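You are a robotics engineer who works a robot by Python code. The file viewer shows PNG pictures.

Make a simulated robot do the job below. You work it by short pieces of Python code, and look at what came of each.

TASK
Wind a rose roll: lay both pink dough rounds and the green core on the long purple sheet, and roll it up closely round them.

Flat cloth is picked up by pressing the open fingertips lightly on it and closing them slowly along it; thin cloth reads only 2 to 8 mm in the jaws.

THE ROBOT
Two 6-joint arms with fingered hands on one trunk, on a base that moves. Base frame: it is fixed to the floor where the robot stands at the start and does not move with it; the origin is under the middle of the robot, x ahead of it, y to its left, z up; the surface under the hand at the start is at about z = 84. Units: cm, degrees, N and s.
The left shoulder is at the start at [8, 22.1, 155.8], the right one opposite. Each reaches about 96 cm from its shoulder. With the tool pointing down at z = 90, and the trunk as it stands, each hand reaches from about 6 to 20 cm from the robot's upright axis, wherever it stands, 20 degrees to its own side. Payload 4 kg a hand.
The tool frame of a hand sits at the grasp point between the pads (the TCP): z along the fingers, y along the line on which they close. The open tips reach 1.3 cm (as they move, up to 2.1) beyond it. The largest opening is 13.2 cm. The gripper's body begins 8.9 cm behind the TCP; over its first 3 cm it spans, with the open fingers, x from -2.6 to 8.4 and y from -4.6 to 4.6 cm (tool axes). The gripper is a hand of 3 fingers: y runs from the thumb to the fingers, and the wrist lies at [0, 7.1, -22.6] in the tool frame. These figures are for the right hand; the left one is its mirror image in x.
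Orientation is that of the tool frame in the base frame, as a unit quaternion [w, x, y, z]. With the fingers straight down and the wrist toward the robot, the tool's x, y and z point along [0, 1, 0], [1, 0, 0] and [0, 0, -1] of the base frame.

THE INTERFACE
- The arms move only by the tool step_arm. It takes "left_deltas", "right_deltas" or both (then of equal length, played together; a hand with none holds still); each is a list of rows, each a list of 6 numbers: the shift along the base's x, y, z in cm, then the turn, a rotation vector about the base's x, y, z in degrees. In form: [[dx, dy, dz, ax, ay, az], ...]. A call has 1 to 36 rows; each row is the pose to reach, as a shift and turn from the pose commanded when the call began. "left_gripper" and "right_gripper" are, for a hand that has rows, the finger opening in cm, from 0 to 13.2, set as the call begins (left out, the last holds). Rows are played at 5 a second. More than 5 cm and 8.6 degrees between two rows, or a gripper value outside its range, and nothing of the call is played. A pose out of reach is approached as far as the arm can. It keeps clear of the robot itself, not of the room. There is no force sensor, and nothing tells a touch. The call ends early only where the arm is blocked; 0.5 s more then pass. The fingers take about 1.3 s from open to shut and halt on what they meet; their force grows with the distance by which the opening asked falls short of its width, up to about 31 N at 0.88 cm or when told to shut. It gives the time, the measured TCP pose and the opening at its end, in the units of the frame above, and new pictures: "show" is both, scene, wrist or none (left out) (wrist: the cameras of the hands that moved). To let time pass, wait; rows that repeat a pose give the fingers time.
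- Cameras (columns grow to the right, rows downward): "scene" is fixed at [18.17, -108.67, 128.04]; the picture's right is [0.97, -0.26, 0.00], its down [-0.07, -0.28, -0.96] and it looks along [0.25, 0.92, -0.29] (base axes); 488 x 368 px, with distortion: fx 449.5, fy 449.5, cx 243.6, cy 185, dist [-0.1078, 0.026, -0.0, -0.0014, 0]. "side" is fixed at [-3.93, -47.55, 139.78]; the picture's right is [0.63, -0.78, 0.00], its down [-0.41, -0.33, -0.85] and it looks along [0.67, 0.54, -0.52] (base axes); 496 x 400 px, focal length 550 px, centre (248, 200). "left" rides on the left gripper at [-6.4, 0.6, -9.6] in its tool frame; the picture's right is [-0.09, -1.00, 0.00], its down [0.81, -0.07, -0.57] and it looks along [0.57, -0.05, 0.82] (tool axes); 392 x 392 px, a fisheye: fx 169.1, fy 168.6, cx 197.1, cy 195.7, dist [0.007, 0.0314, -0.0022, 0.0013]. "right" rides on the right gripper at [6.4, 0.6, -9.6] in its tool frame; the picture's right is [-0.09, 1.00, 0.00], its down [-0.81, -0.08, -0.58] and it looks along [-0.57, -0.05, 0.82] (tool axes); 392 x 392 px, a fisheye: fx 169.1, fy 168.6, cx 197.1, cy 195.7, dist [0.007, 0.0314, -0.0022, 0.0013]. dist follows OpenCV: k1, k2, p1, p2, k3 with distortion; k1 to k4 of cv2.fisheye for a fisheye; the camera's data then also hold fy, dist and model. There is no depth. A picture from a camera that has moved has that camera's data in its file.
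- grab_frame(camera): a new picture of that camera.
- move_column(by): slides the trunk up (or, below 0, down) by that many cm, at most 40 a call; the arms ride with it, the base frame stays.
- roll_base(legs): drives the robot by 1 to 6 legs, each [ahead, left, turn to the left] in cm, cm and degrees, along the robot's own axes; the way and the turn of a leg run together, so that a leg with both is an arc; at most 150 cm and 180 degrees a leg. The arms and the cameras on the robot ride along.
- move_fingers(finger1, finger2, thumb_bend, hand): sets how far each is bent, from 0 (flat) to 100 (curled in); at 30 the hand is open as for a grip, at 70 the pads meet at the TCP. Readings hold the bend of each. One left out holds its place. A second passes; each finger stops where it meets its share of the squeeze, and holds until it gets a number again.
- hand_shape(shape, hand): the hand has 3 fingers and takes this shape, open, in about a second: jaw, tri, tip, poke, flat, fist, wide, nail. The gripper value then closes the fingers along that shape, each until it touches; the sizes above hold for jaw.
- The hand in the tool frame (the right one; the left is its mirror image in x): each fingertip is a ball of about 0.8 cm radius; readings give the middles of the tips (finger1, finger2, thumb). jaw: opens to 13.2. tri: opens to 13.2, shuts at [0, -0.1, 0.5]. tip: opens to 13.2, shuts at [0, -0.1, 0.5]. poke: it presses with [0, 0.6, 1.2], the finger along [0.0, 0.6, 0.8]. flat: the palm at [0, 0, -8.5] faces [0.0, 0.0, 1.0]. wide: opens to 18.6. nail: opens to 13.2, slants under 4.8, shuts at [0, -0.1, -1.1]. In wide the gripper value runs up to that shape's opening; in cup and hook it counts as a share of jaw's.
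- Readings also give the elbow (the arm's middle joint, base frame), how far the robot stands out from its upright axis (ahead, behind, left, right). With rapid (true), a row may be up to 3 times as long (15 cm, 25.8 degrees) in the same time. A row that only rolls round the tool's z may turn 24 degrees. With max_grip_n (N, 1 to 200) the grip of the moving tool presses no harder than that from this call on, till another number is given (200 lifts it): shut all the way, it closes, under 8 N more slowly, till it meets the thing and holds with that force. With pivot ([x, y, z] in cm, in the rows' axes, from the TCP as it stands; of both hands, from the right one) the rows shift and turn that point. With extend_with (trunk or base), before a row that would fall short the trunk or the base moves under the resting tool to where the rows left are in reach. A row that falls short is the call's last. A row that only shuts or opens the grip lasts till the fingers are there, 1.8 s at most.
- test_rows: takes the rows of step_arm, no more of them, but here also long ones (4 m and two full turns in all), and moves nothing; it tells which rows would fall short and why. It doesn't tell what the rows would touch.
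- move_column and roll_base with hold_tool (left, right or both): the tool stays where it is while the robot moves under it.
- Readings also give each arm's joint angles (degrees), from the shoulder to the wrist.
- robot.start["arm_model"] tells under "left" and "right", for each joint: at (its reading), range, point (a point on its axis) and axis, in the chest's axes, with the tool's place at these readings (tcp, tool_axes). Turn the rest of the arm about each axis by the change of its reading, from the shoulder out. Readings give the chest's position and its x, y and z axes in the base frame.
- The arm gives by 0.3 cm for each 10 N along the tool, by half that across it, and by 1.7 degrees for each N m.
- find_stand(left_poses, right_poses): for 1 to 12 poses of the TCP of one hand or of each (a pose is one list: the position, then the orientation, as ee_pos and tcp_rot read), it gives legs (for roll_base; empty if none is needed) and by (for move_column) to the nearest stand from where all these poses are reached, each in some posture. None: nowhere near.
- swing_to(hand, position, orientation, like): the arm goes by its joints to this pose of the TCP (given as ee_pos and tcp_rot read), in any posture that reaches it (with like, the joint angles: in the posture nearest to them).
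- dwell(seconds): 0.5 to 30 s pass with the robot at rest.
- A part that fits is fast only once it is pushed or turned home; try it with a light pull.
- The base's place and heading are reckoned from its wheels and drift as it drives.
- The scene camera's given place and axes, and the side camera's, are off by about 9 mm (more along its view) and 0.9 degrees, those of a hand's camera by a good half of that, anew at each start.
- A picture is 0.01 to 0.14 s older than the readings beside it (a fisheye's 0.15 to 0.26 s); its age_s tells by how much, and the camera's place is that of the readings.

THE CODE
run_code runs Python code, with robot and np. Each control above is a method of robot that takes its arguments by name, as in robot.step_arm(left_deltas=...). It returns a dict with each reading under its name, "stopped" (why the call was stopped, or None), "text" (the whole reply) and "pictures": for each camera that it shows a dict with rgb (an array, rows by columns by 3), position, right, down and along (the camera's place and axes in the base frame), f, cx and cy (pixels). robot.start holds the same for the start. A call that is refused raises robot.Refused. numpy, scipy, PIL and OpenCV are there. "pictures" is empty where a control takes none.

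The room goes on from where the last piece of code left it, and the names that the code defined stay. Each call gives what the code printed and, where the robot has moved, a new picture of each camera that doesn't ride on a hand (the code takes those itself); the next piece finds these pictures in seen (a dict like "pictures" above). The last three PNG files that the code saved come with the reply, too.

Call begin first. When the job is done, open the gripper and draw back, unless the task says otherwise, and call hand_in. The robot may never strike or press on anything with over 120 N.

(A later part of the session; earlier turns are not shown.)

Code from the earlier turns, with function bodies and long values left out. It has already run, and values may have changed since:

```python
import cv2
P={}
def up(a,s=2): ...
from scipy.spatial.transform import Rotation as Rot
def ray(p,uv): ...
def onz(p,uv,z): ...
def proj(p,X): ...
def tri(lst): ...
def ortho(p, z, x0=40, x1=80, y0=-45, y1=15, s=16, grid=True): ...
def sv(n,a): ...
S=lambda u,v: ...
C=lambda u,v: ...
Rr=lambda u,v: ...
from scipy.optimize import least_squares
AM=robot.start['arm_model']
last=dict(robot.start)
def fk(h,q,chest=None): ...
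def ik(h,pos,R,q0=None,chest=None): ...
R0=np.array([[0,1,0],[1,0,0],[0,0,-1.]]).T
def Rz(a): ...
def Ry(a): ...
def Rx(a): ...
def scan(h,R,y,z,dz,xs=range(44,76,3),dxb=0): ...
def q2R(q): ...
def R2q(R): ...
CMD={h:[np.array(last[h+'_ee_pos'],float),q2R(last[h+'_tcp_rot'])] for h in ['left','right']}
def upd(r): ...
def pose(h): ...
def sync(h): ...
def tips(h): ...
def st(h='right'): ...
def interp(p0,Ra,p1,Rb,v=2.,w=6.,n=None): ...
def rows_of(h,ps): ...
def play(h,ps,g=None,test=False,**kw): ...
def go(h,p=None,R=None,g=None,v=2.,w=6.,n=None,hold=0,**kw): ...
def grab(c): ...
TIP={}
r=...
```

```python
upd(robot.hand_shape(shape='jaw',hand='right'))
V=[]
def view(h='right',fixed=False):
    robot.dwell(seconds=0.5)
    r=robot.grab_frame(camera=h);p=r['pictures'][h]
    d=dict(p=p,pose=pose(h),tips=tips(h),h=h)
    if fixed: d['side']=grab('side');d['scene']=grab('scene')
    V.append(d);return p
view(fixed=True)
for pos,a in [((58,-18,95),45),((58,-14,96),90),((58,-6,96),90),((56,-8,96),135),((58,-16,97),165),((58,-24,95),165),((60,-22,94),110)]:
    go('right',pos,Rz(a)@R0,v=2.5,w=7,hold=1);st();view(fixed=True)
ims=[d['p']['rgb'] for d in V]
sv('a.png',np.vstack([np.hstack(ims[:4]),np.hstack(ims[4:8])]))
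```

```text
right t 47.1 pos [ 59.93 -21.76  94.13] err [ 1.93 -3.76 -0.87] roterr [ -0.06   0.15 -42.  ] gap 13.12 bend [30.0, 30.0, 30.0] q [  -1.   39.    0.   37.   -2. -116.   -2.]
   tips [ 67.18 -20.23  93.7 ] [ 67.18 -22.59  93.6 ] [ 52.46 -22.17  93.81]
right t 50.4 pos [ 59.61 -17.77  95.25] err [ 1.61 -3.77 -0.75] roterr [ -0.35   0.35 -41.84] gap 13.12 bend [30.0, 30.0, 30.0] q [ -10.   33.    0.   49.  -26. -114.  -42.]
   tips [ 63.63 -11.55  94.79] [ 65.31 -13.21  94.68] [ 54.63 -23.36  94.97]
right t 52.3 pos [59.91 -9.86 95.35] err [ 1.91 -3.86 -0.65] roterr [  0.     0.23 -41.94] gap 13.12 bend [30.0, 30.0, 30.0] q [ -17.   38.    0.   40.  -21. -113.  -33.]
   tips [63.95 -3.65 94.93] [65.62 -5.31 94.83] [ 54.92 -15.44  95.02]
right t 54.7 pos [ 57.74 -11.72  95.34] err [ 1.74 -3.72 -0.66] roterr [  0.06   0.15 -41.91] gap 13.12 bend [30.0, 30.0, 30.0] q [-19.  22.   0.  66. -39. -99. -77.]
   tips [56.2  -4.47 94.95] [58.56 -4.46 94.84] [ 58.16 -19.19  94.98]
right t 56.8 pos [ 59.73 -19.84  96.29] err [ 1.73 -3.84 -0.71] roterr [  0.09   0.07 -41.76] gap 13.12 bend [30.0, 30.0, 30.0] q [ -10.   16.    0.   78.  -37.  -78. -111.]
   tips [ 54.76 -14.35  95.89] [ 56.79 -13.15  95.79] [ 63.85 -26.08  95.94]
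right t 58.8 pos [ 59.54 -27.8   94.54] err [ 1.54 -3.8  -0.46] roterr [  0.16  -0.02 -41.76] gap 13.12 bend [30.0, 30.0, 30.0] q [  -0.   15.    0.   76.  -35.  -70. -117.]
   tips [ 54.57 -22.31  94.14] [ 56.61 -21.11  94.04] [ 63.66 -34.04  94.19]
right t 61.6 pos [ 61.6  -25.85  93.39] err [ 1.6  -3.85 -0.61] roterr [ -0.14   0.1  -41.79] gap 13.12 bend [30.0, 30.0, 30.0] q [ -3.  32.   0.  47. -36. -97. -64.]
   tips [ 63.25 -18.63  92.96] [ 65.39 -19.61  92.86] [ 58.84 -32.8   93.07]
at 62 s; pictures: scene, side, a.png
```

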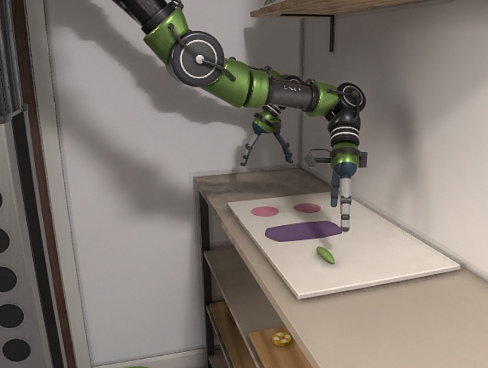

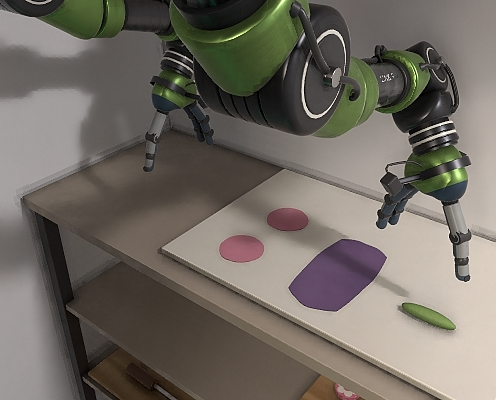

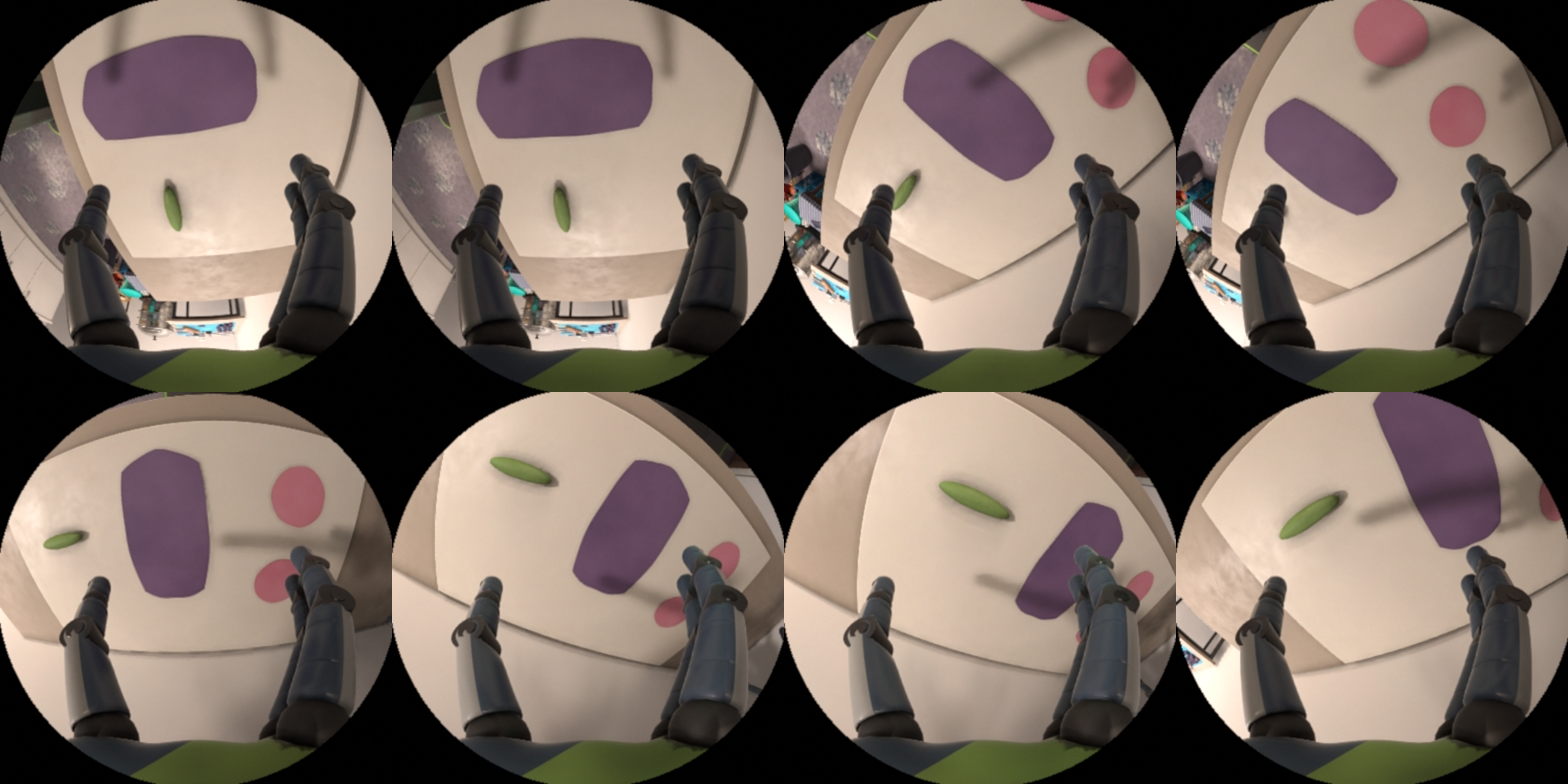

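```python
sync('right')
def play(h,ps,g=None,tol=1.0,**kw):
    r=None
    while ps:
        chunk=[]
        for p,R in ps[:36]:
            if np.degrees(np.linalg.norm(Rot.from_matrix(R@CMD[h][1].T).as_rotvec()))>170: break
            chunk.append((p,R))
        ps=ps[len(chunk):]
        a={h+'_deltas':rows_of(h,chunk)}
        if g is not None: a[h+'_gripper']=float(g)
        r=upd(robot.step_arm(**a,**kw))
        CMD[h]=[np.array(chunk[-1][0],float),chunk[-1][1]]
        p,R=pose(h)
        e=np.linalg.norm(p-CMD[h][0]);er=np.degrees(np.linalg.norm(Rot.from_matrix(R@CMD[h][1].T).as_rotvec()))
        if r.get('stopped') or e>tol or er>3*tol or 'short' in r['text']:
            print(r['text']);st(h);sync(h);raise RuntimeError('short/stopped')
    return r
def masks(rgb):
    a=rgb.astype(float)+1;R_,G,B=a[...,0],a[...,1],a[...,2]
    pur=(B/G>1.12)&(R_/G>1.15)&(R_/B<1.25)&(R_>35)
    pink=(R_/G>1.45)&(R_/B>=1.25)&(B/G>0.98)&(R_>60)
    grn=(G/B>1.45)&(G/R_>1.0)&(G>40)
    return pur,pink,grn
def contours(p,which,minA=150):
    rgb=up(p['rgb'],4);m=masks(rgb)[which].astype(np.uint8)
    m=cv2.morphologyEx(m,cv2.MORPH_OPEN,np.ones((7,7),np.uint8))
    cs,_=cv2.findContours(m,cv2.RETR_EXTERNAL,cv2.CHAIN_APPROX_NONE)
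    return [(c[:,0,:]+.5)/4-.5 for c in sorted(cs,key=cv2.contourArea,reverse=True) if cv2.contourArea(c)>minA*16]
def camfix(p,dx):
    A=np.array([p['right'],p['down'],p['along']]).T
    q=dict(p);q['position']=p['position']+A@dx[:3];B=A@Rot.from_rotvec(np.radians(dx[3:6])).as_matrix()
    q['right'],q['down'],q['along']=B.T;return q
obs=[]
for i,d in enumerate(V):
    p=d['p']
    for which in [0,1]:
        for c in contours(p,which):
            c=c[::8];c=c[np.hypot(c[:,0]-197,c[:,1]-196)<185]
            if len(c)<10: continue
            X=onz(p,c,85.8);m=X.mean(0)
            if which==0 and np.hypot(m[0]-58,m[1]+15.5)<5: obs.append((i,0,c))
            if which==1 and np.hypot(m[0]-52.8,m[1]+.8)<4: obs.append((i,1,c))
            if which==1 and np.hypot(m[0]-64.9,m[1]+1.6)<4: obs.append((i,2,c))
print([(i,k,len(c)) for i,k,c in obs])
NA=48
def resid(x,pr=True):
    out=[]
    for i,k,c in obs:
        X=onz(camfix(V[i]['p'],x[:6]),c,x[6])
        if k==0:
            dd=X[:,:2]-[57.5,-15.3];a=np.arctan2(dd[:,1]*2,dd[:,0]);r=np.hypot(dd[:,0],dd[:,1]*2)
            out.append((r-np.interp(a,np.linspace(-np.pi,np.pi,NA,endpoint=False),x[13:],period=2*np.pi))*.7)
        else:
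            cc=x[7+3*(k-1):10+3*(k-1)];out.append(np.hypot(X[:,0]-cc[0],X[:,1]-cc[1])-cc[2])
    return np.r_[np.concatenate(out),x[:3]*.2,x[3:6]*.2]
x0=np.r_[np.zeros(6),85.8,52.8,-.8,3.7,64.9,-1.6,3.7,np.full(NA,10.)]
s=least_squares(resid,x0,loss='soft_l1',f_scale=.05)
print(s.x[:13],np.median(abs(s.fun)))
DX={'right':s.x[:6]};ZB=s.x[6]
aa=np.linspace(-np.pi,np.pi,NA,endpoint=False);SH=np.c_[57.5+s.x[13:]*np.cos(aa),-15.3+s.x[13:]*np.sin(aa)/2]
print(SH.min(0),SH.max(0))
sv('a.png',ortho(camfix(V[4]['p'],DX['right']),ZB));sv('b.png',ortho(camfix(V[2]['p'],DX['right']),ZB))
```

```text
[(0, 0, 220), (1, 0, 223), (2, 0, 184), (2, 2, 48), (3, 0, 160), (3, 1, 69), (3, 2, 85), (4, 0, 189), (4, 1, 82), (4, 2, 66), (5, 0, 165), (5, 2, 45), (5, 1, 47), (6, 0, 168), (6, 1, 36), (7, 0, 143)]
[ 0.07  3.42 -4.38 -0.36 -0.02 -0.07 91.45 52.62  0.52  3.63 64.71 -0.27  3.66] 0.036107478043256244
[ 47.76 -20.44] [ 66.69 -10.5 ]
at 62 s; pictures: a.png, b.png
```

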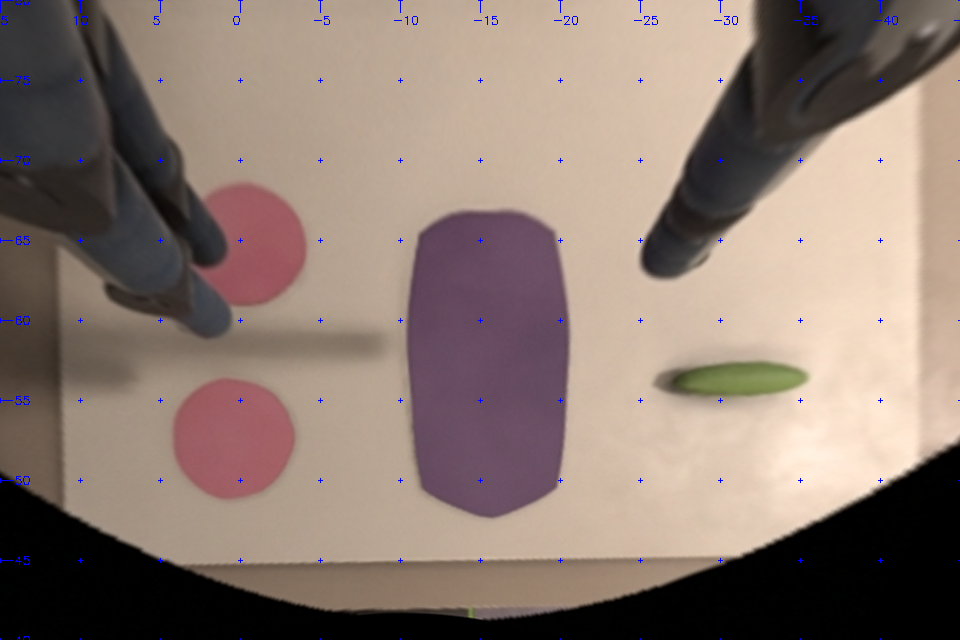

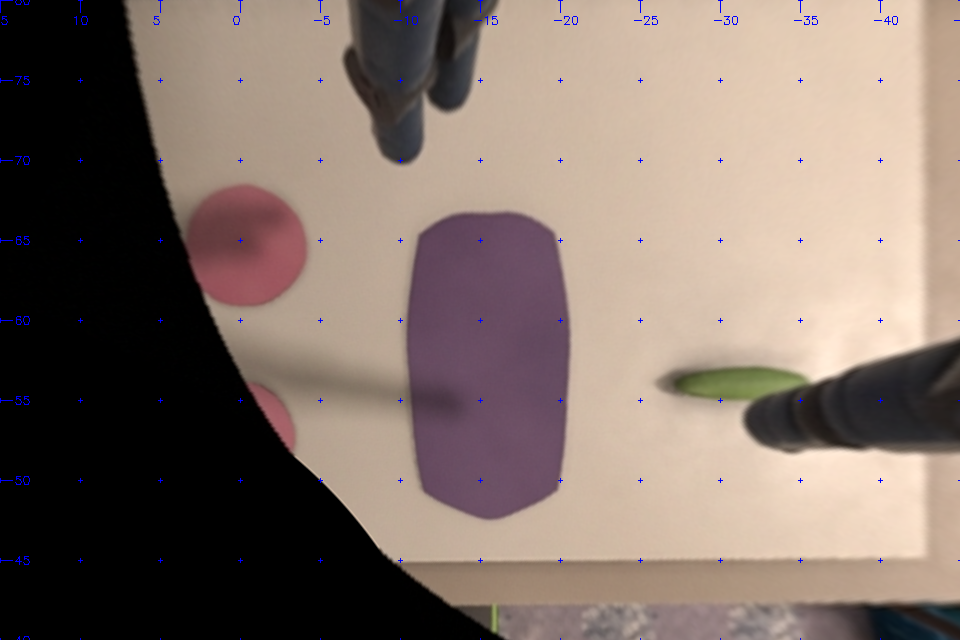

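```python
def resid2(x):
    r=resid(x);return np.r_[r,(x[1]*.575-x[2]*.818)*20]
s=least_squares(resid2,x0,loss='soft_l1',f_scale=.05)
print(s.x[:13]);DX['right']=s.x[:6];ZB=s.x[6]
def drawtips(p,T,sc=4,rad=.8):
    im=up(p['rgb'],sc)
    for t in T:
        d=t-p['position'];d/=np.linalg.norm(d);u=np.cross(d,[0,0,1.]);u/=np.linalg.norm(u);w=np.cross(d,u)
        a=np.linspace(0,2*np.pi,24)[:,None]
        uv=proj(p,t+rad*(np.cos(a)*u+np.sin(a)*w))
        for q in uv: cv2.circle(im,tuple(int(round(v)) for v in (q+.5)*sc-.5),1,(255,0,0),-1)
    return im
d=V[7]
im=drawtips(camfix(d['p'],DX['right']),d['tips'])
sv('a.png',im[520:920,250:1400])
ims=[]
for i in [0,4,5,7]:
    d=V[i];uv=proj(d['side'],d['tips']).mean(0);im=drawtips(d['side'],d['tips']);u,v=(uv*4).astype(int)
    im=np.pad(im,((300,300),(300,300),(0,0)));ims.append(im[v+100:v+500,u+50:u+550])
sv('b.png',np.vstack([np.hstack(ims[:2]),np.hstack(ims[2:])]))
```

```text
[ 0.09  0.2   0.14 -0.39 -0.01 -0.11 85.89 52.58  0.54  3.63 64.68 -0.24  3.66]
at 62 s; pictures: a.png, b.png
```

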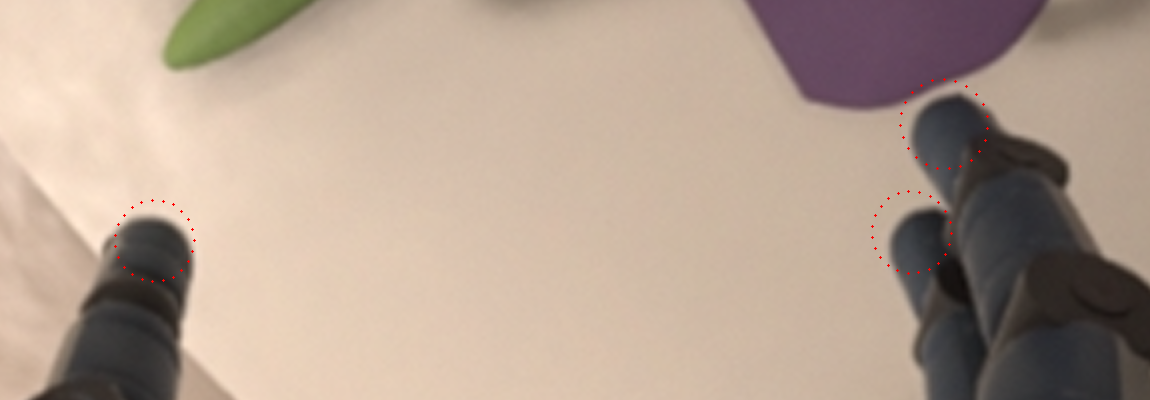

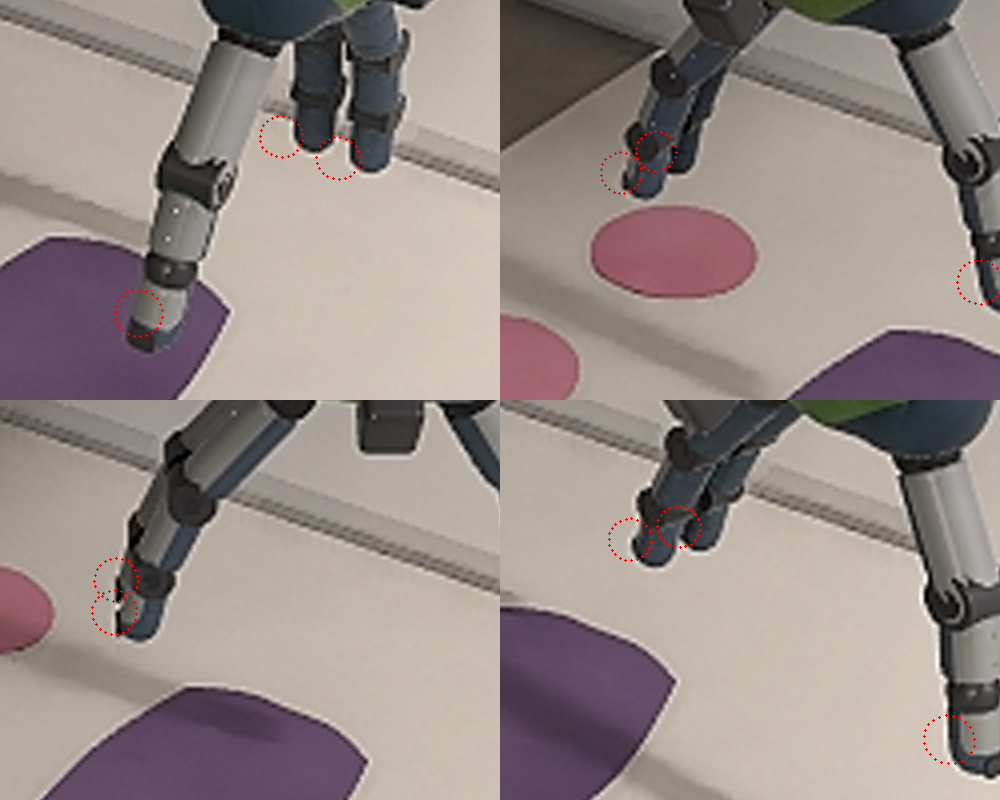

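```python
def test(h,ps):
    r=robot.test_rows(**{h+'_deltas':rows_of(h,ps)});return r['text'] if isinstance(r,dict) else r
sync('left')
print(test('left',[(np.array([59,22,94.]),Rz(-30)@Ry(-10)@R0),(np.array([57,22,96.]),Rz(-70)@Ry(-10)@R0),(np.array([57,22,103.]),Rz(-120)@R0)]))
print(test('right',[(np.array([61,-26,96.]),Rz(90)@R0),(np.array([61,-26,101.]),Rz(110)@R0)]))
```

```text
left hand would fall short: row 1 (row 1: joint 5 at its end (1 is at the shoulder); short by 1.0 cm and 28.0 degrees; another posture of the arm reaches the last pose; with extend_with the robot looks for a place from which the rows are in reach)
left fingertips at the last pose, as now bent (base frame): [[52.1, 16.2, 102.6], [54.2, 15.0, 102.6], [60.6, 28.5, 102.7]]
every row is in reach
right fingertips at the last pose, as now bent (base frame): [[57.6, -19.5, 100.4], [59.8, -18.7, 100.4], [63.8, -33.0, 100.5]]
at 62 s; pictures: scene, side
```

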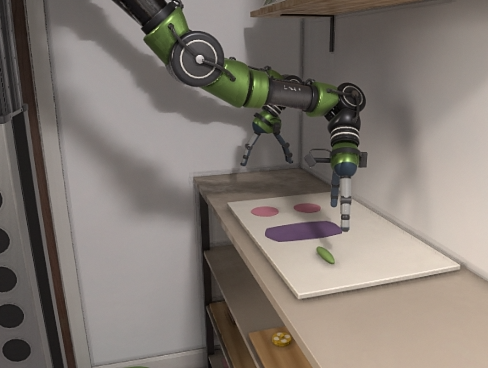

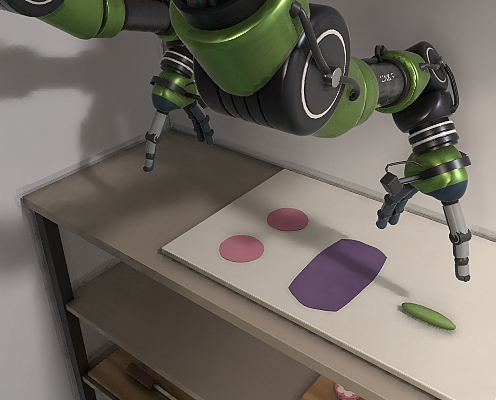

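```python
ps=[(np.array([62,22,94.5]),Ry(-20)@R0),(np.array([61,22,97.]),Ry(-20)@Rz(-70)@R0),(np.array([58,22,103.]),Ry(-10)@Rz(-130)@R0)]
t=test('left',ps);print(t)
if 'every row' in t:
    for p,R in ps: go('left',p,R,v=2.5,w=7,hold=1);st('left')
    go('right',(61,-26,101),Rz(110)@R0,hold=1);st()
    upd(robot.move_column(by=-8));sync('left');sync('right');st();st('left');print(last['chest position'])
```

```text
every row is in reach
left fingertips at the last pose, as now bent (base frame): [[52.4, 17.1, 101.6], [54.2, 15.6, 102.0], [62.7, 27.7, 103.5]]
left t 64.2 pos [61.99 21.91 94.54] err [-0.01 -0.09  0.04] roterr [ 0.09  0.05 -0.07] gap 13.18 bend [30.0, 30.0, 30.0] q [  -0.   23.    0.   65.    0. -109.    0.]
   tips [69.1  20.64 96.6 ] [69.12 23.09 96.62] [55.07 21.94 91.57]
left t 66.9 pos [60.78 21.95 97.01] err [-0.22 -0.05  0.01] roterr [-0.11  0.21 -0.14] gap 13.18 bend [30.0, 30.0, 30.0] q [ -8.  15.   0.  80. -37. -95. -58.]
   tips [62.19 14.57 97.02] [64.36 15.39 97.81] [58.54 29.03 95.73]
left t 69.3 pos [ 57.88  21.98 103.15] err [-0.12 -0.02  0.15] roterr [ 0.17  0.05 -0.02] gap 13.18 bend [30.0, 30.0, 30.0] q [  -8.    6.    0.  100.  -36.  -75. -120.]
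   tips [ 52.33  17.14 101.67] [ 54.17  15.54 101.99] [ 62.73  27.72 103.58]
right t 71.6 pos [ 61.22 -26.13 100.93] err [ 0.22 -0.13 -0.07] roterr [ 0.02 -0.11  0.04] gap 13.12 bend [30.0, 30.0, 30.0] q [  -3.   20.    0.   80.  -38.  -87. -109.]
   tips [ 57.63 -19.65 100.52] [ 59.89 -18.95 100.42] [ 63.8  -33.15 100.59]
right t 73.1 pos [ 61.18 -26.    93.02] err [0. 0. 0.] roterr [0. 0. 0.] gap 13.12 bend [30.0, 30.0, 30.0] q [  -3.   20.    0.   80.  -38.  -87. -109.]
   tips [ 57.61 -19.51  92.61] [ 59.87 -18.82  92.51] [ 63.75 -33.03  92.68]
left t 73.1 pos [57.88 22.11 95.32] err [0. 0. 0.] roterr [0. 0. 0.] gap 13.18 bend [30.0, 30.0, 30.0] q [  -8.    6.    0.  100.  -36.  -75. -120.]
   tips [52.35 17.25 93.82] [54.18 15.67 94.16] [62.72 27.86 95.76]
[0.44, -0.07, 147.86]
at 73 s; pictures: scene, side
```

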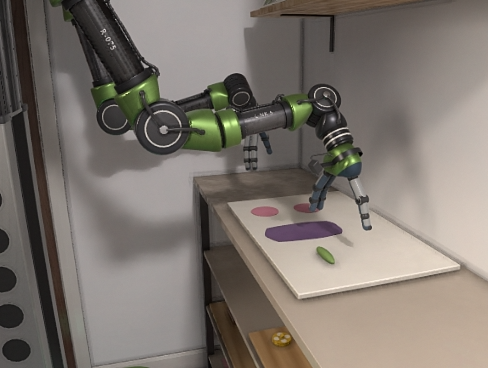

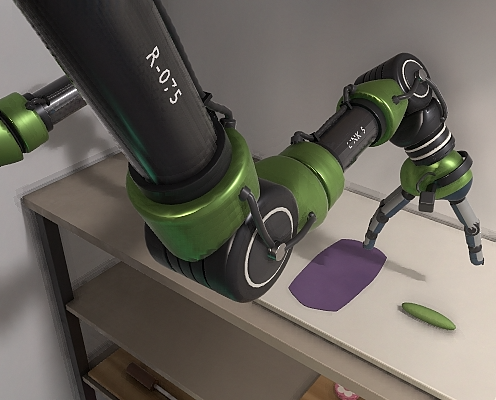

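```python
go('right',(62,-27,90),Rz(110)@R0,g=4,hold=3);st()
go('right',(62,-27,88),v=1,hold=2);st()
for z in np.arange(87.8,86.3,-.15):
    r=go('right',(62,-27,z),hold=1)
    p,R=pose('right');print(round(z,2),p-CMD['right'][0],np.degrees(Rot.from_matrix(R@CMD['right'][1].T).as_rotvec()),r['right_finger_gap'],np.array(r['right_fingertips'])[:,1:].ravel(),tips('right')[:,2])
    if p[2]-z>.22: break
pp=grab('right');sv('a.png',up(pp['rgb'],2.5))
go('right',(62,-27,90));st()
```

```text
right t 74.7 pos [ 61.96 -27.01  90.09] err [-0.04 -0.01  0.09] roterr [ 0.02 -0.11 -0.08] gap 4.67 bend [56.0, 56.0, 56.0] q [  -2.   21.    0.   73.  -38.  -82. -107.]
   tips [ 59.79 -24.36  89.57] [ 62.01 -23.6   89.59] [ 63.   -30.04  89.71]
right t 75.7 pos [ 62.07 -27.15  88.05] err [ 0.07 -0.15  0.05] roterr [ 0.02 -0.11 -0.08] gap 3.9 bend [58.0, 58.0, 58.0] q [  -2.   21.    0.   70.  -38.  -79. -104.]
   tips [ 59.98 -24.94  87.62] [ 62.23 -24.12  87.51] [ 63.06 -29.85  87.72]
87.8 [0.01 0.05 0.11] [ 0.02 -0.11 -0.08] 3.9 [ 2.79  0.43  2.79  0.54 -2.88  0.33] [87.48 87.37 87.58]
87.65 [-0.07 -0.06  0.11] [ 0.02 -0.11 -0.08] 3.9 [ 2.79  0.43  2.79  0.54 -2.88  0.33] [87.33 87.22 87.43]
87.5 [-0.04 -0.09  0.04] [ 0.02 -0.11 -0.08] 3.9 [ 2.79  0.43  2.79  0.54 -2.88  0.33] [87.11 87.   87.21]
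87.35 [ 0.03 -0.17  0.04] [ 0.02 -0.11 -0.08] 3.9 [ 2.79  0.43  2.79  0.54 -2.88  0.33] [86.96 86.85 87.06]
87.2 [-0.14 -0.11  0.05] [ 0.02 -0.11 -0.08] 3.9 [ 2.79  0.43  2.79  0.54 -2.88  0.33] [86.82 86.71 86.92]
87.05 [ 0.01 -0.1   0.03] [ 0.02 -0.11 -0.08] 3.9 [ 2.79  0.43  2.79  0.54 -2.88  0.33] [86.65 86.54 86.75]
86.9 [-0.11 -0.1  -0.02] [ 0.02 -0.11 -0.08] 3.9 [ 2.79  0.43  2.79  0.54 -2.88  0.33] [86.45 86.34 86.55]
86.75 [ 0.01 -0.1   0.18] [ 0.02 -0.11 -0.08] 3.9 [ 2.79  0.43  2.79  0.54 -2.88  0.33] [86.5  86.39 86.6 ]
86.6 [ 0.01 -0.07  0.29] [ 0.02 -0.11  0.04] 4.14 [ 2.75  0.52  2.77  0.5  -2.93  0.29] [86.37 86.39 86.6 ]
right t 82.5 pos [ 61.78 -27.27  89.95] err [-0.22 -0.27 -0.05] roterr [ 0.02 -0.11 -0.08] gap 4.0 bend [58.0, 58.0, 58.0] q [  -2.   21.    0.   74.  -38.  -82. -107.]
   tips [ 59.71 -25.04  89.48] [ 61.96 -24.23  89.48] [ 62.74 -30.05  89.58]
at 82 s; pictures: scene, side, a.png
```

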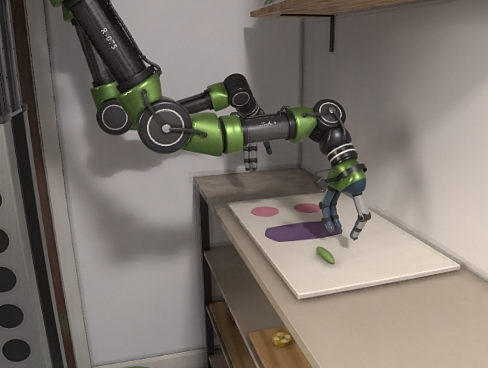

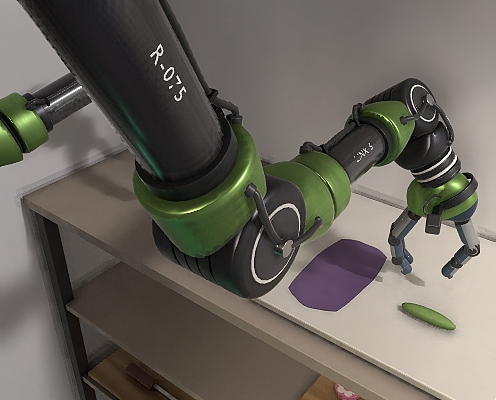

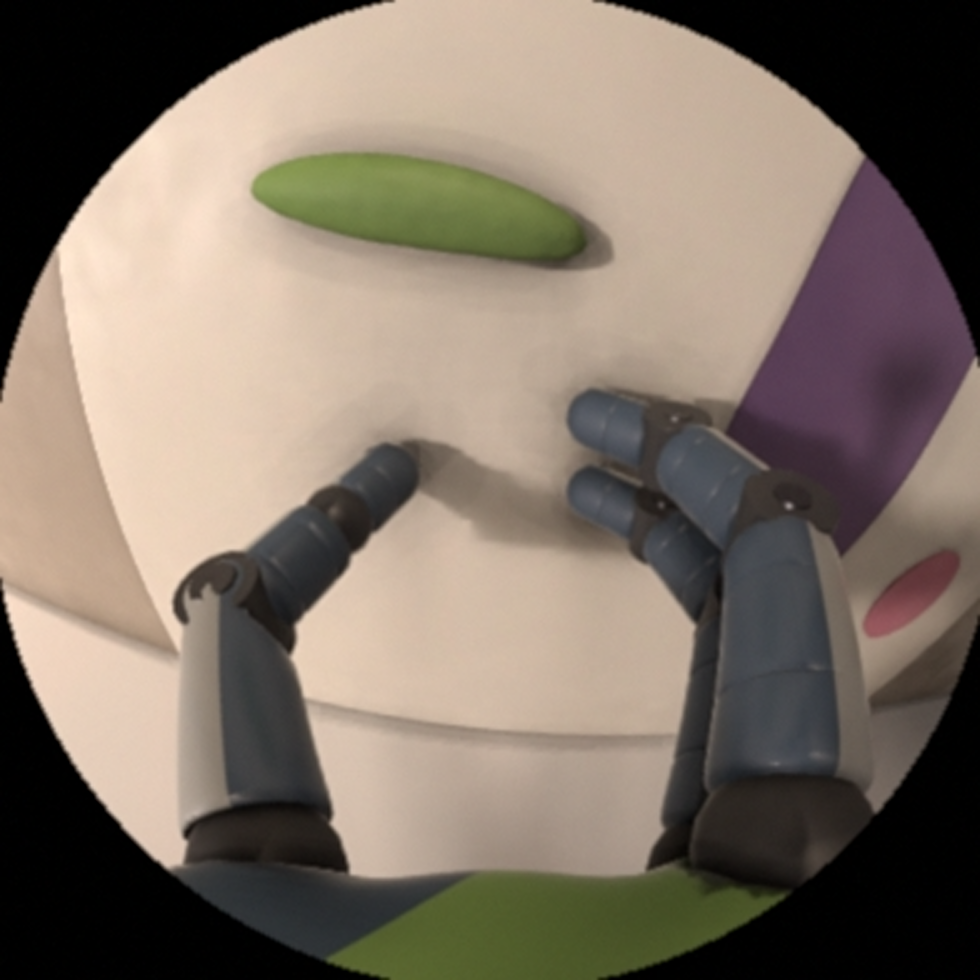

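```python
ZB=85.6
xs_=s.x.copy()
SH=np.c_[57.5+xs_[13:]*np.cos(aa),-15.3+xs_[13:]*np.sin(aa)/2]
def fixedcal(name,pics,tipobs):
    ob=[]
    for p in pics:
        for which in [0,1]:
            for c in contours(p,which,60):
                c=c[::4];m=onz(p,c,85.8).mean(0)
                if which==0 and np.hypot(m[0]-58,m[1]+15.5)<6: ob.append((p,0,c))
                if which==1 and np.hypot(m[0]-52.8,m[1]+.8)<5: ob.append((p,1,c))
                if which==1 and np.hypot(m[0]-64.9,m[1]+1.6)<5: ob.append((p,2,c))
    def f(x):
        out=[]
        for p,k,c in ob:
            X=onz(camfix(p,x),c,85.8)
            if k==0:
                dd=X[:,:2]-[57.5,-15.3];a=np.arctan2(dd[:,1]*2,dd[:,0]);r=np.hypot(dd[:,0],dd[:,1]*2)
                out.append((r-np.interp(a,aa,xs_[13:],period=2*np.pi))*.7)
            else:
                cc=xs_[7+3*(k-1):10+3*(k-1)];out.append(np.hypot(X[:,0]-cc[0],X[:,1]-cc[1])-cc[2])
        for X,uv in tipobs: out.append((proj(camfix(pics[0],x),X)[0]-uv)*.5)
        return np.r_[np.concatenate(out),x*.3]
    r=least_squares(f,np.zeros(6),loss='soft_l1',f_scale=.15);print(name,len(ob),r.x,np.median(abs(r.fun)));return r.x
DX['side']=fixedcal('side',[V[7]['side']],[]);DX['scene']=fixedcal('scene',[V[7]['scene']],[])
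DX['left']=np.zeros(6)
def G(c): return camfix(grab(c),DX[c])
def crop(p,X,half,size=500,marks=None):
    uv=proj(p,X)[0];d=np.linalg.norm(np.array(X)-p['position']);hp=half/d*p['f'];sc=size/(2*hp)
    M=np.array([[sc,0,size/2-uv[0]*sc],[0,sc,size/2-uv[1]*sc]])
    im=cv2.warpAffine(p['rgb'],M,(size,size),flags=cv2.INTER_CUBIC)
    if marks is not None:
        for q in proj(p,marks): cv2.circle(im,(int(q[0]*sc+M[0,2]),int(q[1]*sc+M[1,2])),2,(255,255,0),-1)
    return im
def virt(p,X,half=6,size=600,marks=None,gain=1.0):
    # upright pinhole view aimed at X
    X=np.array(X,float);a=X-p['position'];d=np.linalg.norm(a);a/=d
    r=np.cross(a,[0,0,1.]);r/=np.linalg.norm(r);dn=np.cross(a,r);f=size/2/half*d
    u,v=np.meshgrid(np.arange(size)-size/2,np.arange(size)-size/2)
    W=p['position']+a*f+u.reshape(-1,1)*r+v.reshape(-1,1)*dn
    uv=proj(p,W).astype(np.float32)
    im=cv2.remap(p['rgb'],uv[:,0].reshape(size,size),uv[:,1].reshape(size,size),cv2.INTER_CUBIC)
    if gain!=1: im=np.clip(255*(im/255.)**(1/gain),0,255).astype(np.uint8)
    q=dict(rgb=im,position=p['position'],right=r,down=dn,along=a,f=f,cx=size/2,cy=size/2)
    if marks is not None:
        for w in proj(q,marks): cv2.circle(im,(int(w[0]),int(w[1])),2,(255,255,0),-1)
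    return q
RY=Rz(180)@R0
ps=[(np.array([62,-24,93.]),Rz(130)@R0),(np.array([64.7,-0.2,93.]),Rz(179)@R0),(np.array([64.7,-.2,87.]),RY),(np.array([59,-15.5,92.]),RY),(np.array([59,-15.5,87.]),RY),(np.array([52,-15.5,87.]),RY),(np.array([52,-15.5,92.]),RY)]
print(test('right',ps))
go('right',*ps[0]);go('right',ps[1][0],RY,hold=1);st()
go('right',(64.7,-.2,90),hold=2);st()
pr=G('right');sv('a.png',np.hstack([up(pr['rgb'],1.8),ortho(pr,85.8,43,72,-22,8,s=24.34)[:706]]) if False else up(pr['rgb'],2))
sv('b.png',ortho(pr,85.8,43,72,-22,8,s=24))
```

```text
side 3 [ 0.12 -0.11 -0.13  0.22 -0.6   0.01] 0.056598253616207295
scene 3 [-0.28  0.93 -1.19  0.22 -0.33  0.65] 0.08929629918523324
every row is in reach
right fingertips at the last pose, as now bent (base frame): [[49.2, -16.7, 91.5], [49.2, -14.3, 91.5], [54.9, -15.5, 91.6]]
right t 87.0 pos [64.66 -0.19 92.9 ] err [-0.04  0.01 -0.1 ] roterr [-0.32  0.    0.  ] gap 4.0 bend [58.0, 58.0, 58.0] q [ -24.   26.    0.   71.  -18.  -60. -152.]
   tips [61.86 -1.38 92.44] [61.86  1.02 92.42] [67.6  -0.23 92.53]
right t 87.9 pos [64.67 -0.12 90.08] err [-0.03  0.08  0.08] roterr [-0.16 -0.    0.  ] gap 4.0 bend [58.0, 58.0, 58.0] q [ -24.   26.    0.   66.  -19.  -55. -150.]
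   tips [61.87 -1.31 89.61] [61.87  1.09 89.61] [67.61 -0.16 89.71]
at 88 s; pictures: scene, side, a.png, b.png
```

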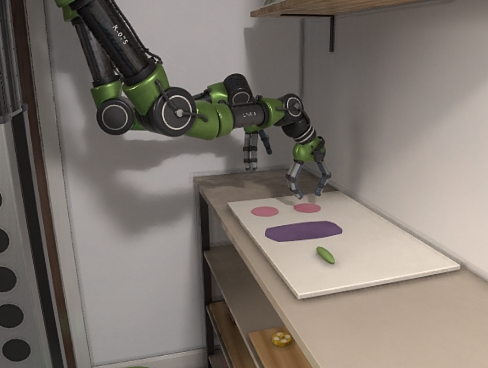

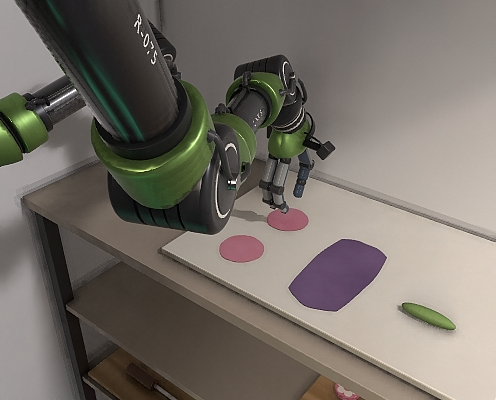

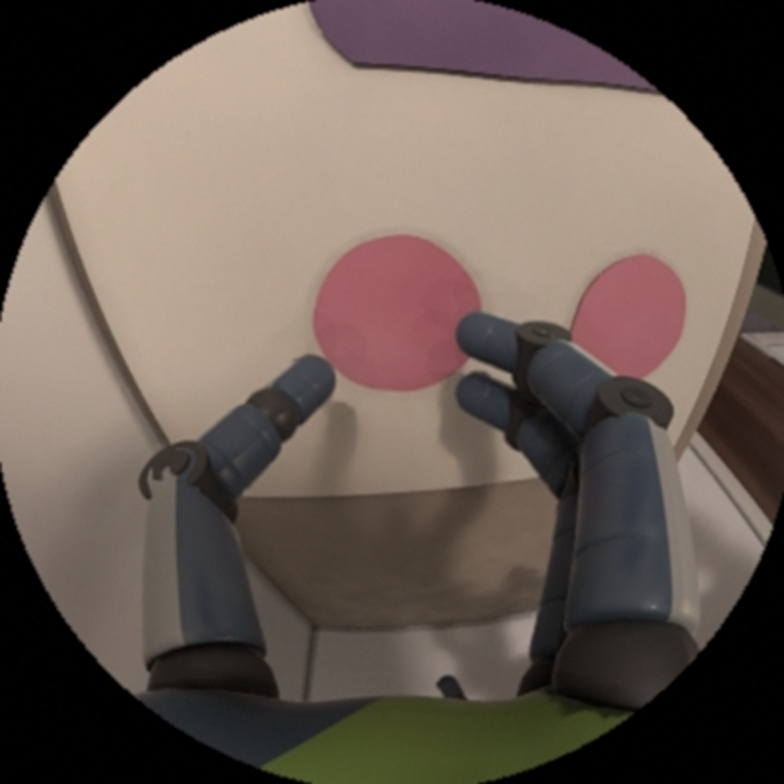

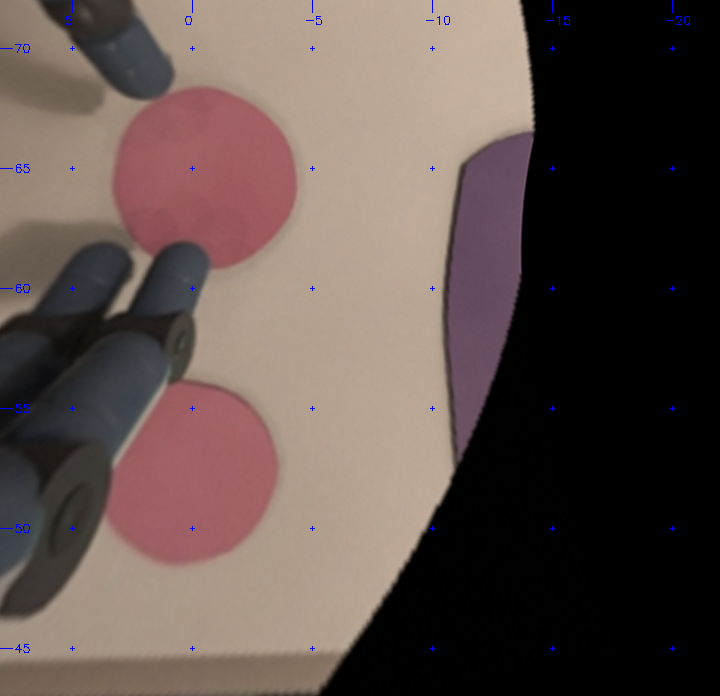

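```python
def info(h='right'):
    p,R=pose(h);print('cmd',CMD[h][0],'err',p-CMD[h][0],'rot',np.degrees(Rot.from_matrix(R@CMD[h][1].T).as_rotvec()),'gap',last[h+'_finger_gap'],'tips',np.array(last[h+'_fingertips'])[:,1:].ravel())
go('right',(64.6,-.45,88),g=3.6,v=1,hold=2);info()
for z in [87.6,87.4,87.25,87.1,87.0,86.9]:
    go('right',(64.6,-.45,z),hold=2);info()
    if pose('right')[0][2]-z>.2: break
ims=[]
def shot(X=None,half=6,size=400):
    p=G('right');X=CMD['right'][0] if X is None else X
    return virt(p,X,half,size,gain=1.3)['rgb']
robot.dwell(seconds=.5);ims.append(shot())
for g in [3.2,2.8,2.4]:
    go('right',g=g,hold=2);info();ims.append(shot())
sv('a.png',np.hstack(ims))
```

```text
cmd [64.6  -0.45 88.  ] err [-0.04 -0.09  0.06] rot [-0.16 -0.    0.  ] gap 3.48 tips [ 2.59  0.46  2.58  0.46 -2.72  0.4 ]
cmd [64.6  -0.45 87.6 ] err [-0.05 -0.07  0.07] rot [-0.32  0.    0.  ] gap 3.52 tips [ 2.59  0.46  2.58  0.46 -2.72  0.4 ]
cmd [64.6  -0.45 87.4 ] err [-0.15 -0.08  0.08] rot [-0.32  0.    0.  ] gap 3.52 tips [ 2.59  0.46  2.58  0.46 -2.72  0.4 ]
cmd [64.6  -0.45 87.25] err [-0.1  -0.05  0.02] rot [-0.32  0.    0.  ] gap 3.52 tips [ 2.59  0.46  2.58  0.46 -2.72  0.4 ]
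cmd [64.6  -0.45 87.1 ] err [-0.15 -0.16 -0.04] rot [-0.32  0.    0.  ] gap 3.52 tips [ 2.59  0.46  2.58  0.46 -2.72  0.4 ]
cmd [64.6  -0.45 87.  ] err [-0.03  0.09  0.02] rot [-0.16 -0.    0.  ] gap 3.52 tips [ 2.59  0.46  2.58  0.46 -2.72  0.4 ]
cmd [64.6  -0.45 86.9 ] err [-0.14  0.04  0.12] rot [-0.32  0.    0.08] gap 3.56 tips [ 2.59  0.46  2.58  0.46 -2.72  0.4 ]
cmd [64.6  -0.45 86.9 ] err [-0.15  0.03  0.1 ] rot [-0.16 -0.    0.  ] gap 3.35 tips [ 2.34  0.48  2.44  0.49 -2.61  0.41]
cmd [64.6  -0.45 86.9 ] err [-0.16  0.03  0.11] rot [-0.16 -0.    0.  ] gap 2.94 tips [ 2.27  0.53  2.33  0.52 -2.23  0.42]
cmd [64.6  -0.45 86.9 ] err [-0.15  0.03  0.1 ] rot [-0.16 -0.    0.  ] gap 2.47 tips [ 1.96  0.46  1.96  0.55 -2.13  0.36]
at 98 s; pictures: scene, side, a.png
```

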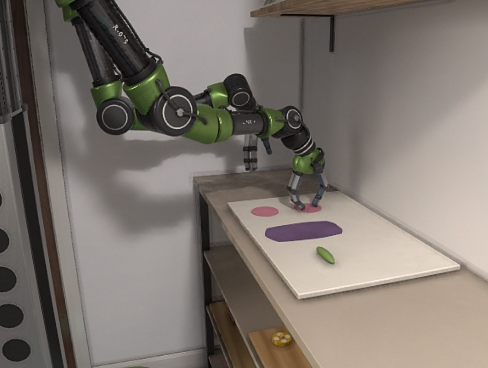

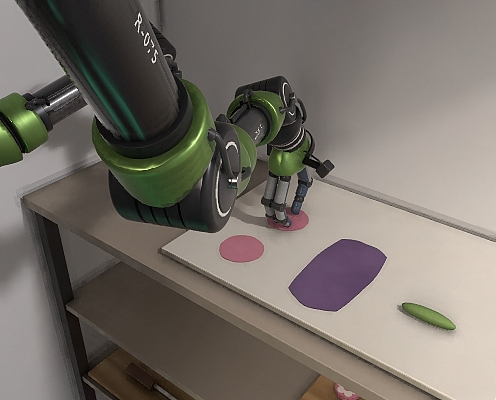

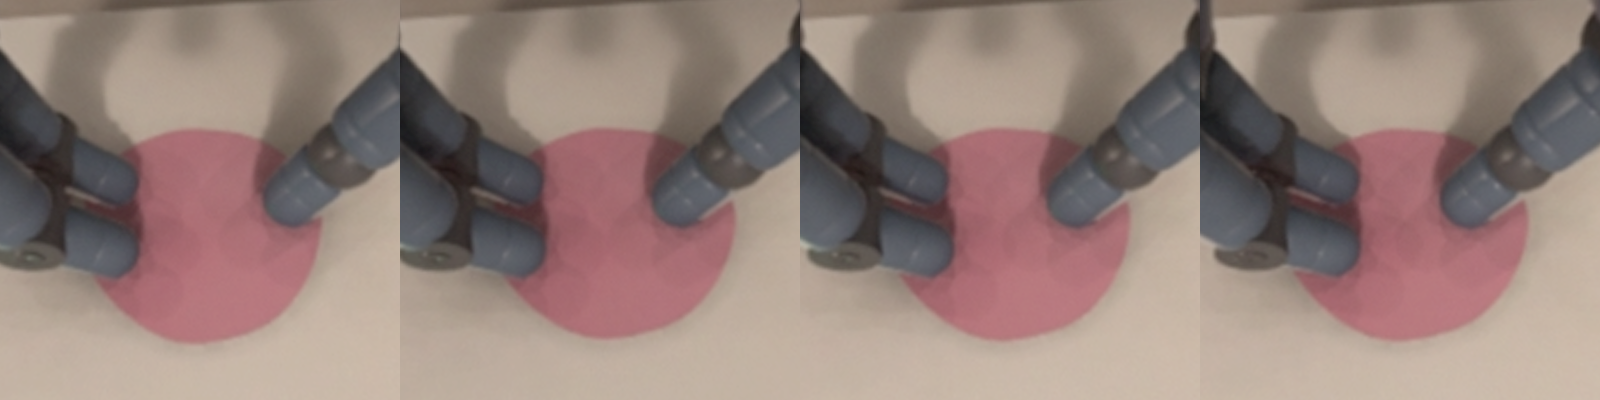

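```python
go('right',(64.6,-.45,87.8),v=.5,hold=1)
go('right',(64.8,-.45,87.8),g=3.8,hold=3)
ims=[shot()]
go('right',(64.8,-.45,86.72),v=.3,hold=3);info();ims.append(shot())
for g in [3.45,3.1,2.75,2.4]:
    go('right',g=g,hold=2);info();ims.append(shot())
sv('a.png',np.vstack([np.hstack(ims[:3]),np.hstack(ims[3:])]))
```

```text
cmd [64.8  -0.45 86.72] err [ 0.02 -0.09  0.27] rot [-0.16 -0.    0.08] gap 3.84 tips [ 2.71  0.49  2.73  0.48 -2.84  0.41]
cmd [64.8  -0.45 86.72] err [ 0.06 -0.09  0.28] rot [-0.16 -0.16  0.  ] gap 3.43 tips [ 2.46  0.5   2.6   0.54 -2.62  0.41]
cmd [64.8  -0.45 86.72] err [ 0.07 -0.09  0.3 ] rot [-0.16 -0.16  0.  ] gap 3.11 tips [ 2.38  0.47  2.37  0.49 -2.48  0.41]
cmd [64.8  -0.45 86.72] err [-0.02  0.11  0.15] rot [-0.16 -0.16  0.  ] gap 2.85 tips [ 2.16  0.57  2.2   0.51 -2.31  0.41]
cmd [64.8  -0.45 86.72] err [-0.06  0.11  0.13] rot [-0.16 -0.16  0.  ] gap 2.48 tips [ 2.03  0.51  2.03  0.46 -2.1   0.4 ]
at 108 s; pictures: scene, side, a.png
```

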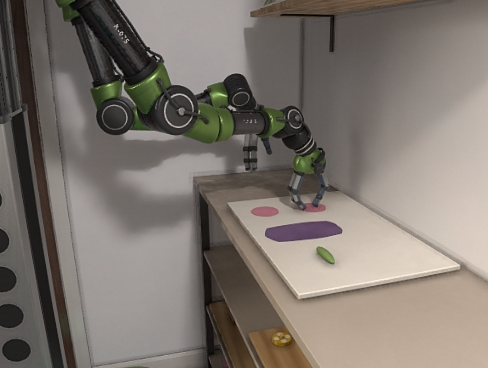

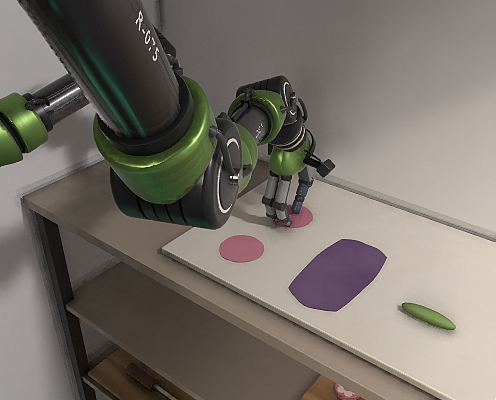

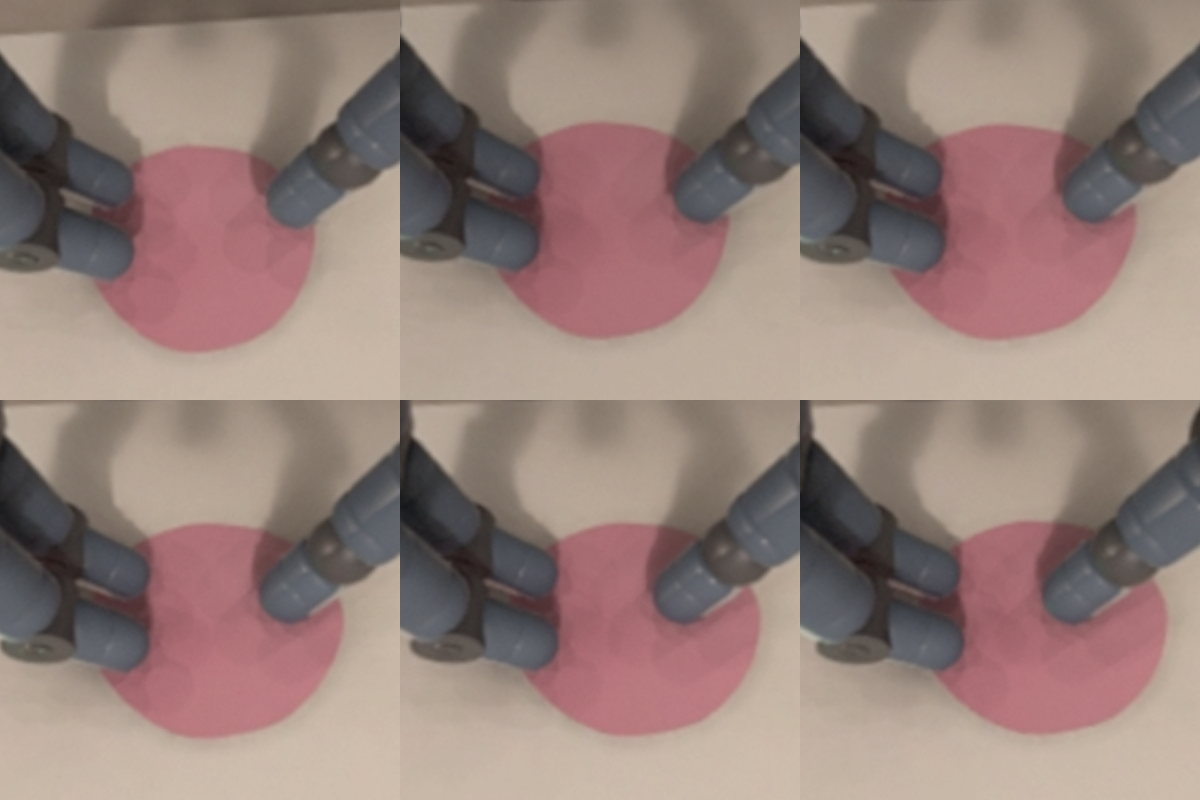

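```python
go('right',(64.8,-.45,88.5),v=.5,hold=1)
go('right',(64.8,-7.4,88.5),g=3.6,hold=1)
res={}
for tilt in [-4,0,4,8]:
    R=Ry(tilt)@RY
    go('right',(64.8,-7.4,87.8),R,hold=2)
    zs=[]
    for z in np.arange(87.4,86.3,-.15):
        go('right',(64.8,-7.4,z),R,hold=2);p,_=pose('right');zs.append((round(z,2),round(p[2],2)))
        if p[2]-z>.25: break
    print(tilt,[(float(a),float(b)) for a,b in zs],tips('right')[:,2],last['right_finger_gap'])
    go('right',(64.8,-7.4,87.8),R)
go('right',(64.8,-5,90),RY,hold=2)
pr=G('right');sv('b.png',ortho(pr,85.7,48,72,-16,8,s=24))
```

```text
-4 [(87.4, 87.5), (87.25, 87.35), (87.1, 87.2), (86.95, 87.1), (86.8, 87.06)] [86.39 86.47 86.84] 3.67
0 [(87.4, 87.53), (87.25, 87.38), (87.1, 87.18), (86.95, 87.19), (86.8, 86.95), (86.65, 86.91)] [86.42 86.5  86.5 ] 3.71
4 [(87.4, 87.38), (87.25, 87.21), (87.1, 87.16), (86.95, 87.01), (86.8, 86.97), (86.65, 86.93)] [86.6  86.68 86.39] 3.6
8 [(87.4, 87.46), (87.25, 87.29), (87.1, 87.23), (86.95, 87.28)] [87.14 87.22 86.57] 3.57
at 135 s; pictures: scene, side, b.png
```

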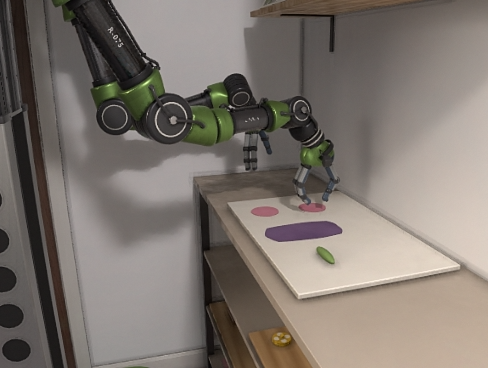

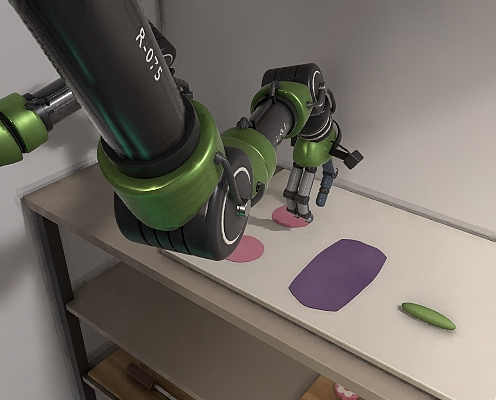

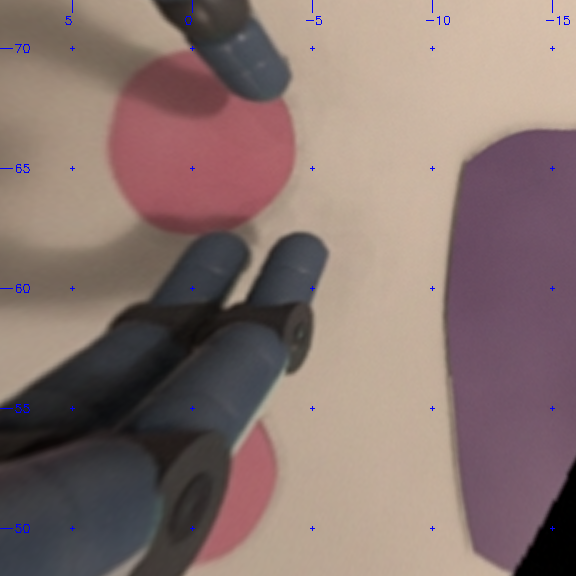

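```python
RP=Ry(1.7)@RY
go('right',(66.1,-.45,88),RP,g=3.8,hold=3)
ims=[shot()]
go('right',(66.1,-.45,86.75),v=.3,hold=3);info();ims.append(shot())
for g in [3.45,3.1,2.75,2.4]:
    go('right',g=g,hold=2);info();ims.append(shot())
sv('a.png',np.vstack([np.hstack(ims[:3]),np.hstack(ims[3:])]))
```

```text
cmd [66.1  -0.45 86.75] err [0.13 0.05 0.36] rot [-0.08  0.    0.  ] gap 3.8 tips [ 2.72  0.5   2.75  0.51 -2.8   0.5 ]
cmd [66.1  -0.45 86.75] err [0.11 0.05 0.35] rot [ 0.08 -0.32 -0.  ] gap 3.49 tips [ 2.5   0.53  2.46  0.45 -2.57  0.45]
cmd [66.1  -0.45 86.75] err [0.07 0.   0.33] rot [-0.   -0.08 -0.16] gap 3.02 tips [ 2.39  0.59  2.43  0.53 -2.37  0.46]
cmd [66.1  -0.45 86.75] err [0.02 0.   0.3 ] rot [-0.08 -0.16 -0.16] gap 2.68 tips [ 2.15  0.49  2.19  0.59 -2.21  0.42]
cmd [66.1  -0.45 86.75] err [0.04 0.08 0.24] rot [-0.08  0.   -0.16] gap 2.42 tips [ 2.03  0.49  2.02  0.54 -1.91  0.29]
at 143 s; pictures: scene, side, a.png
```

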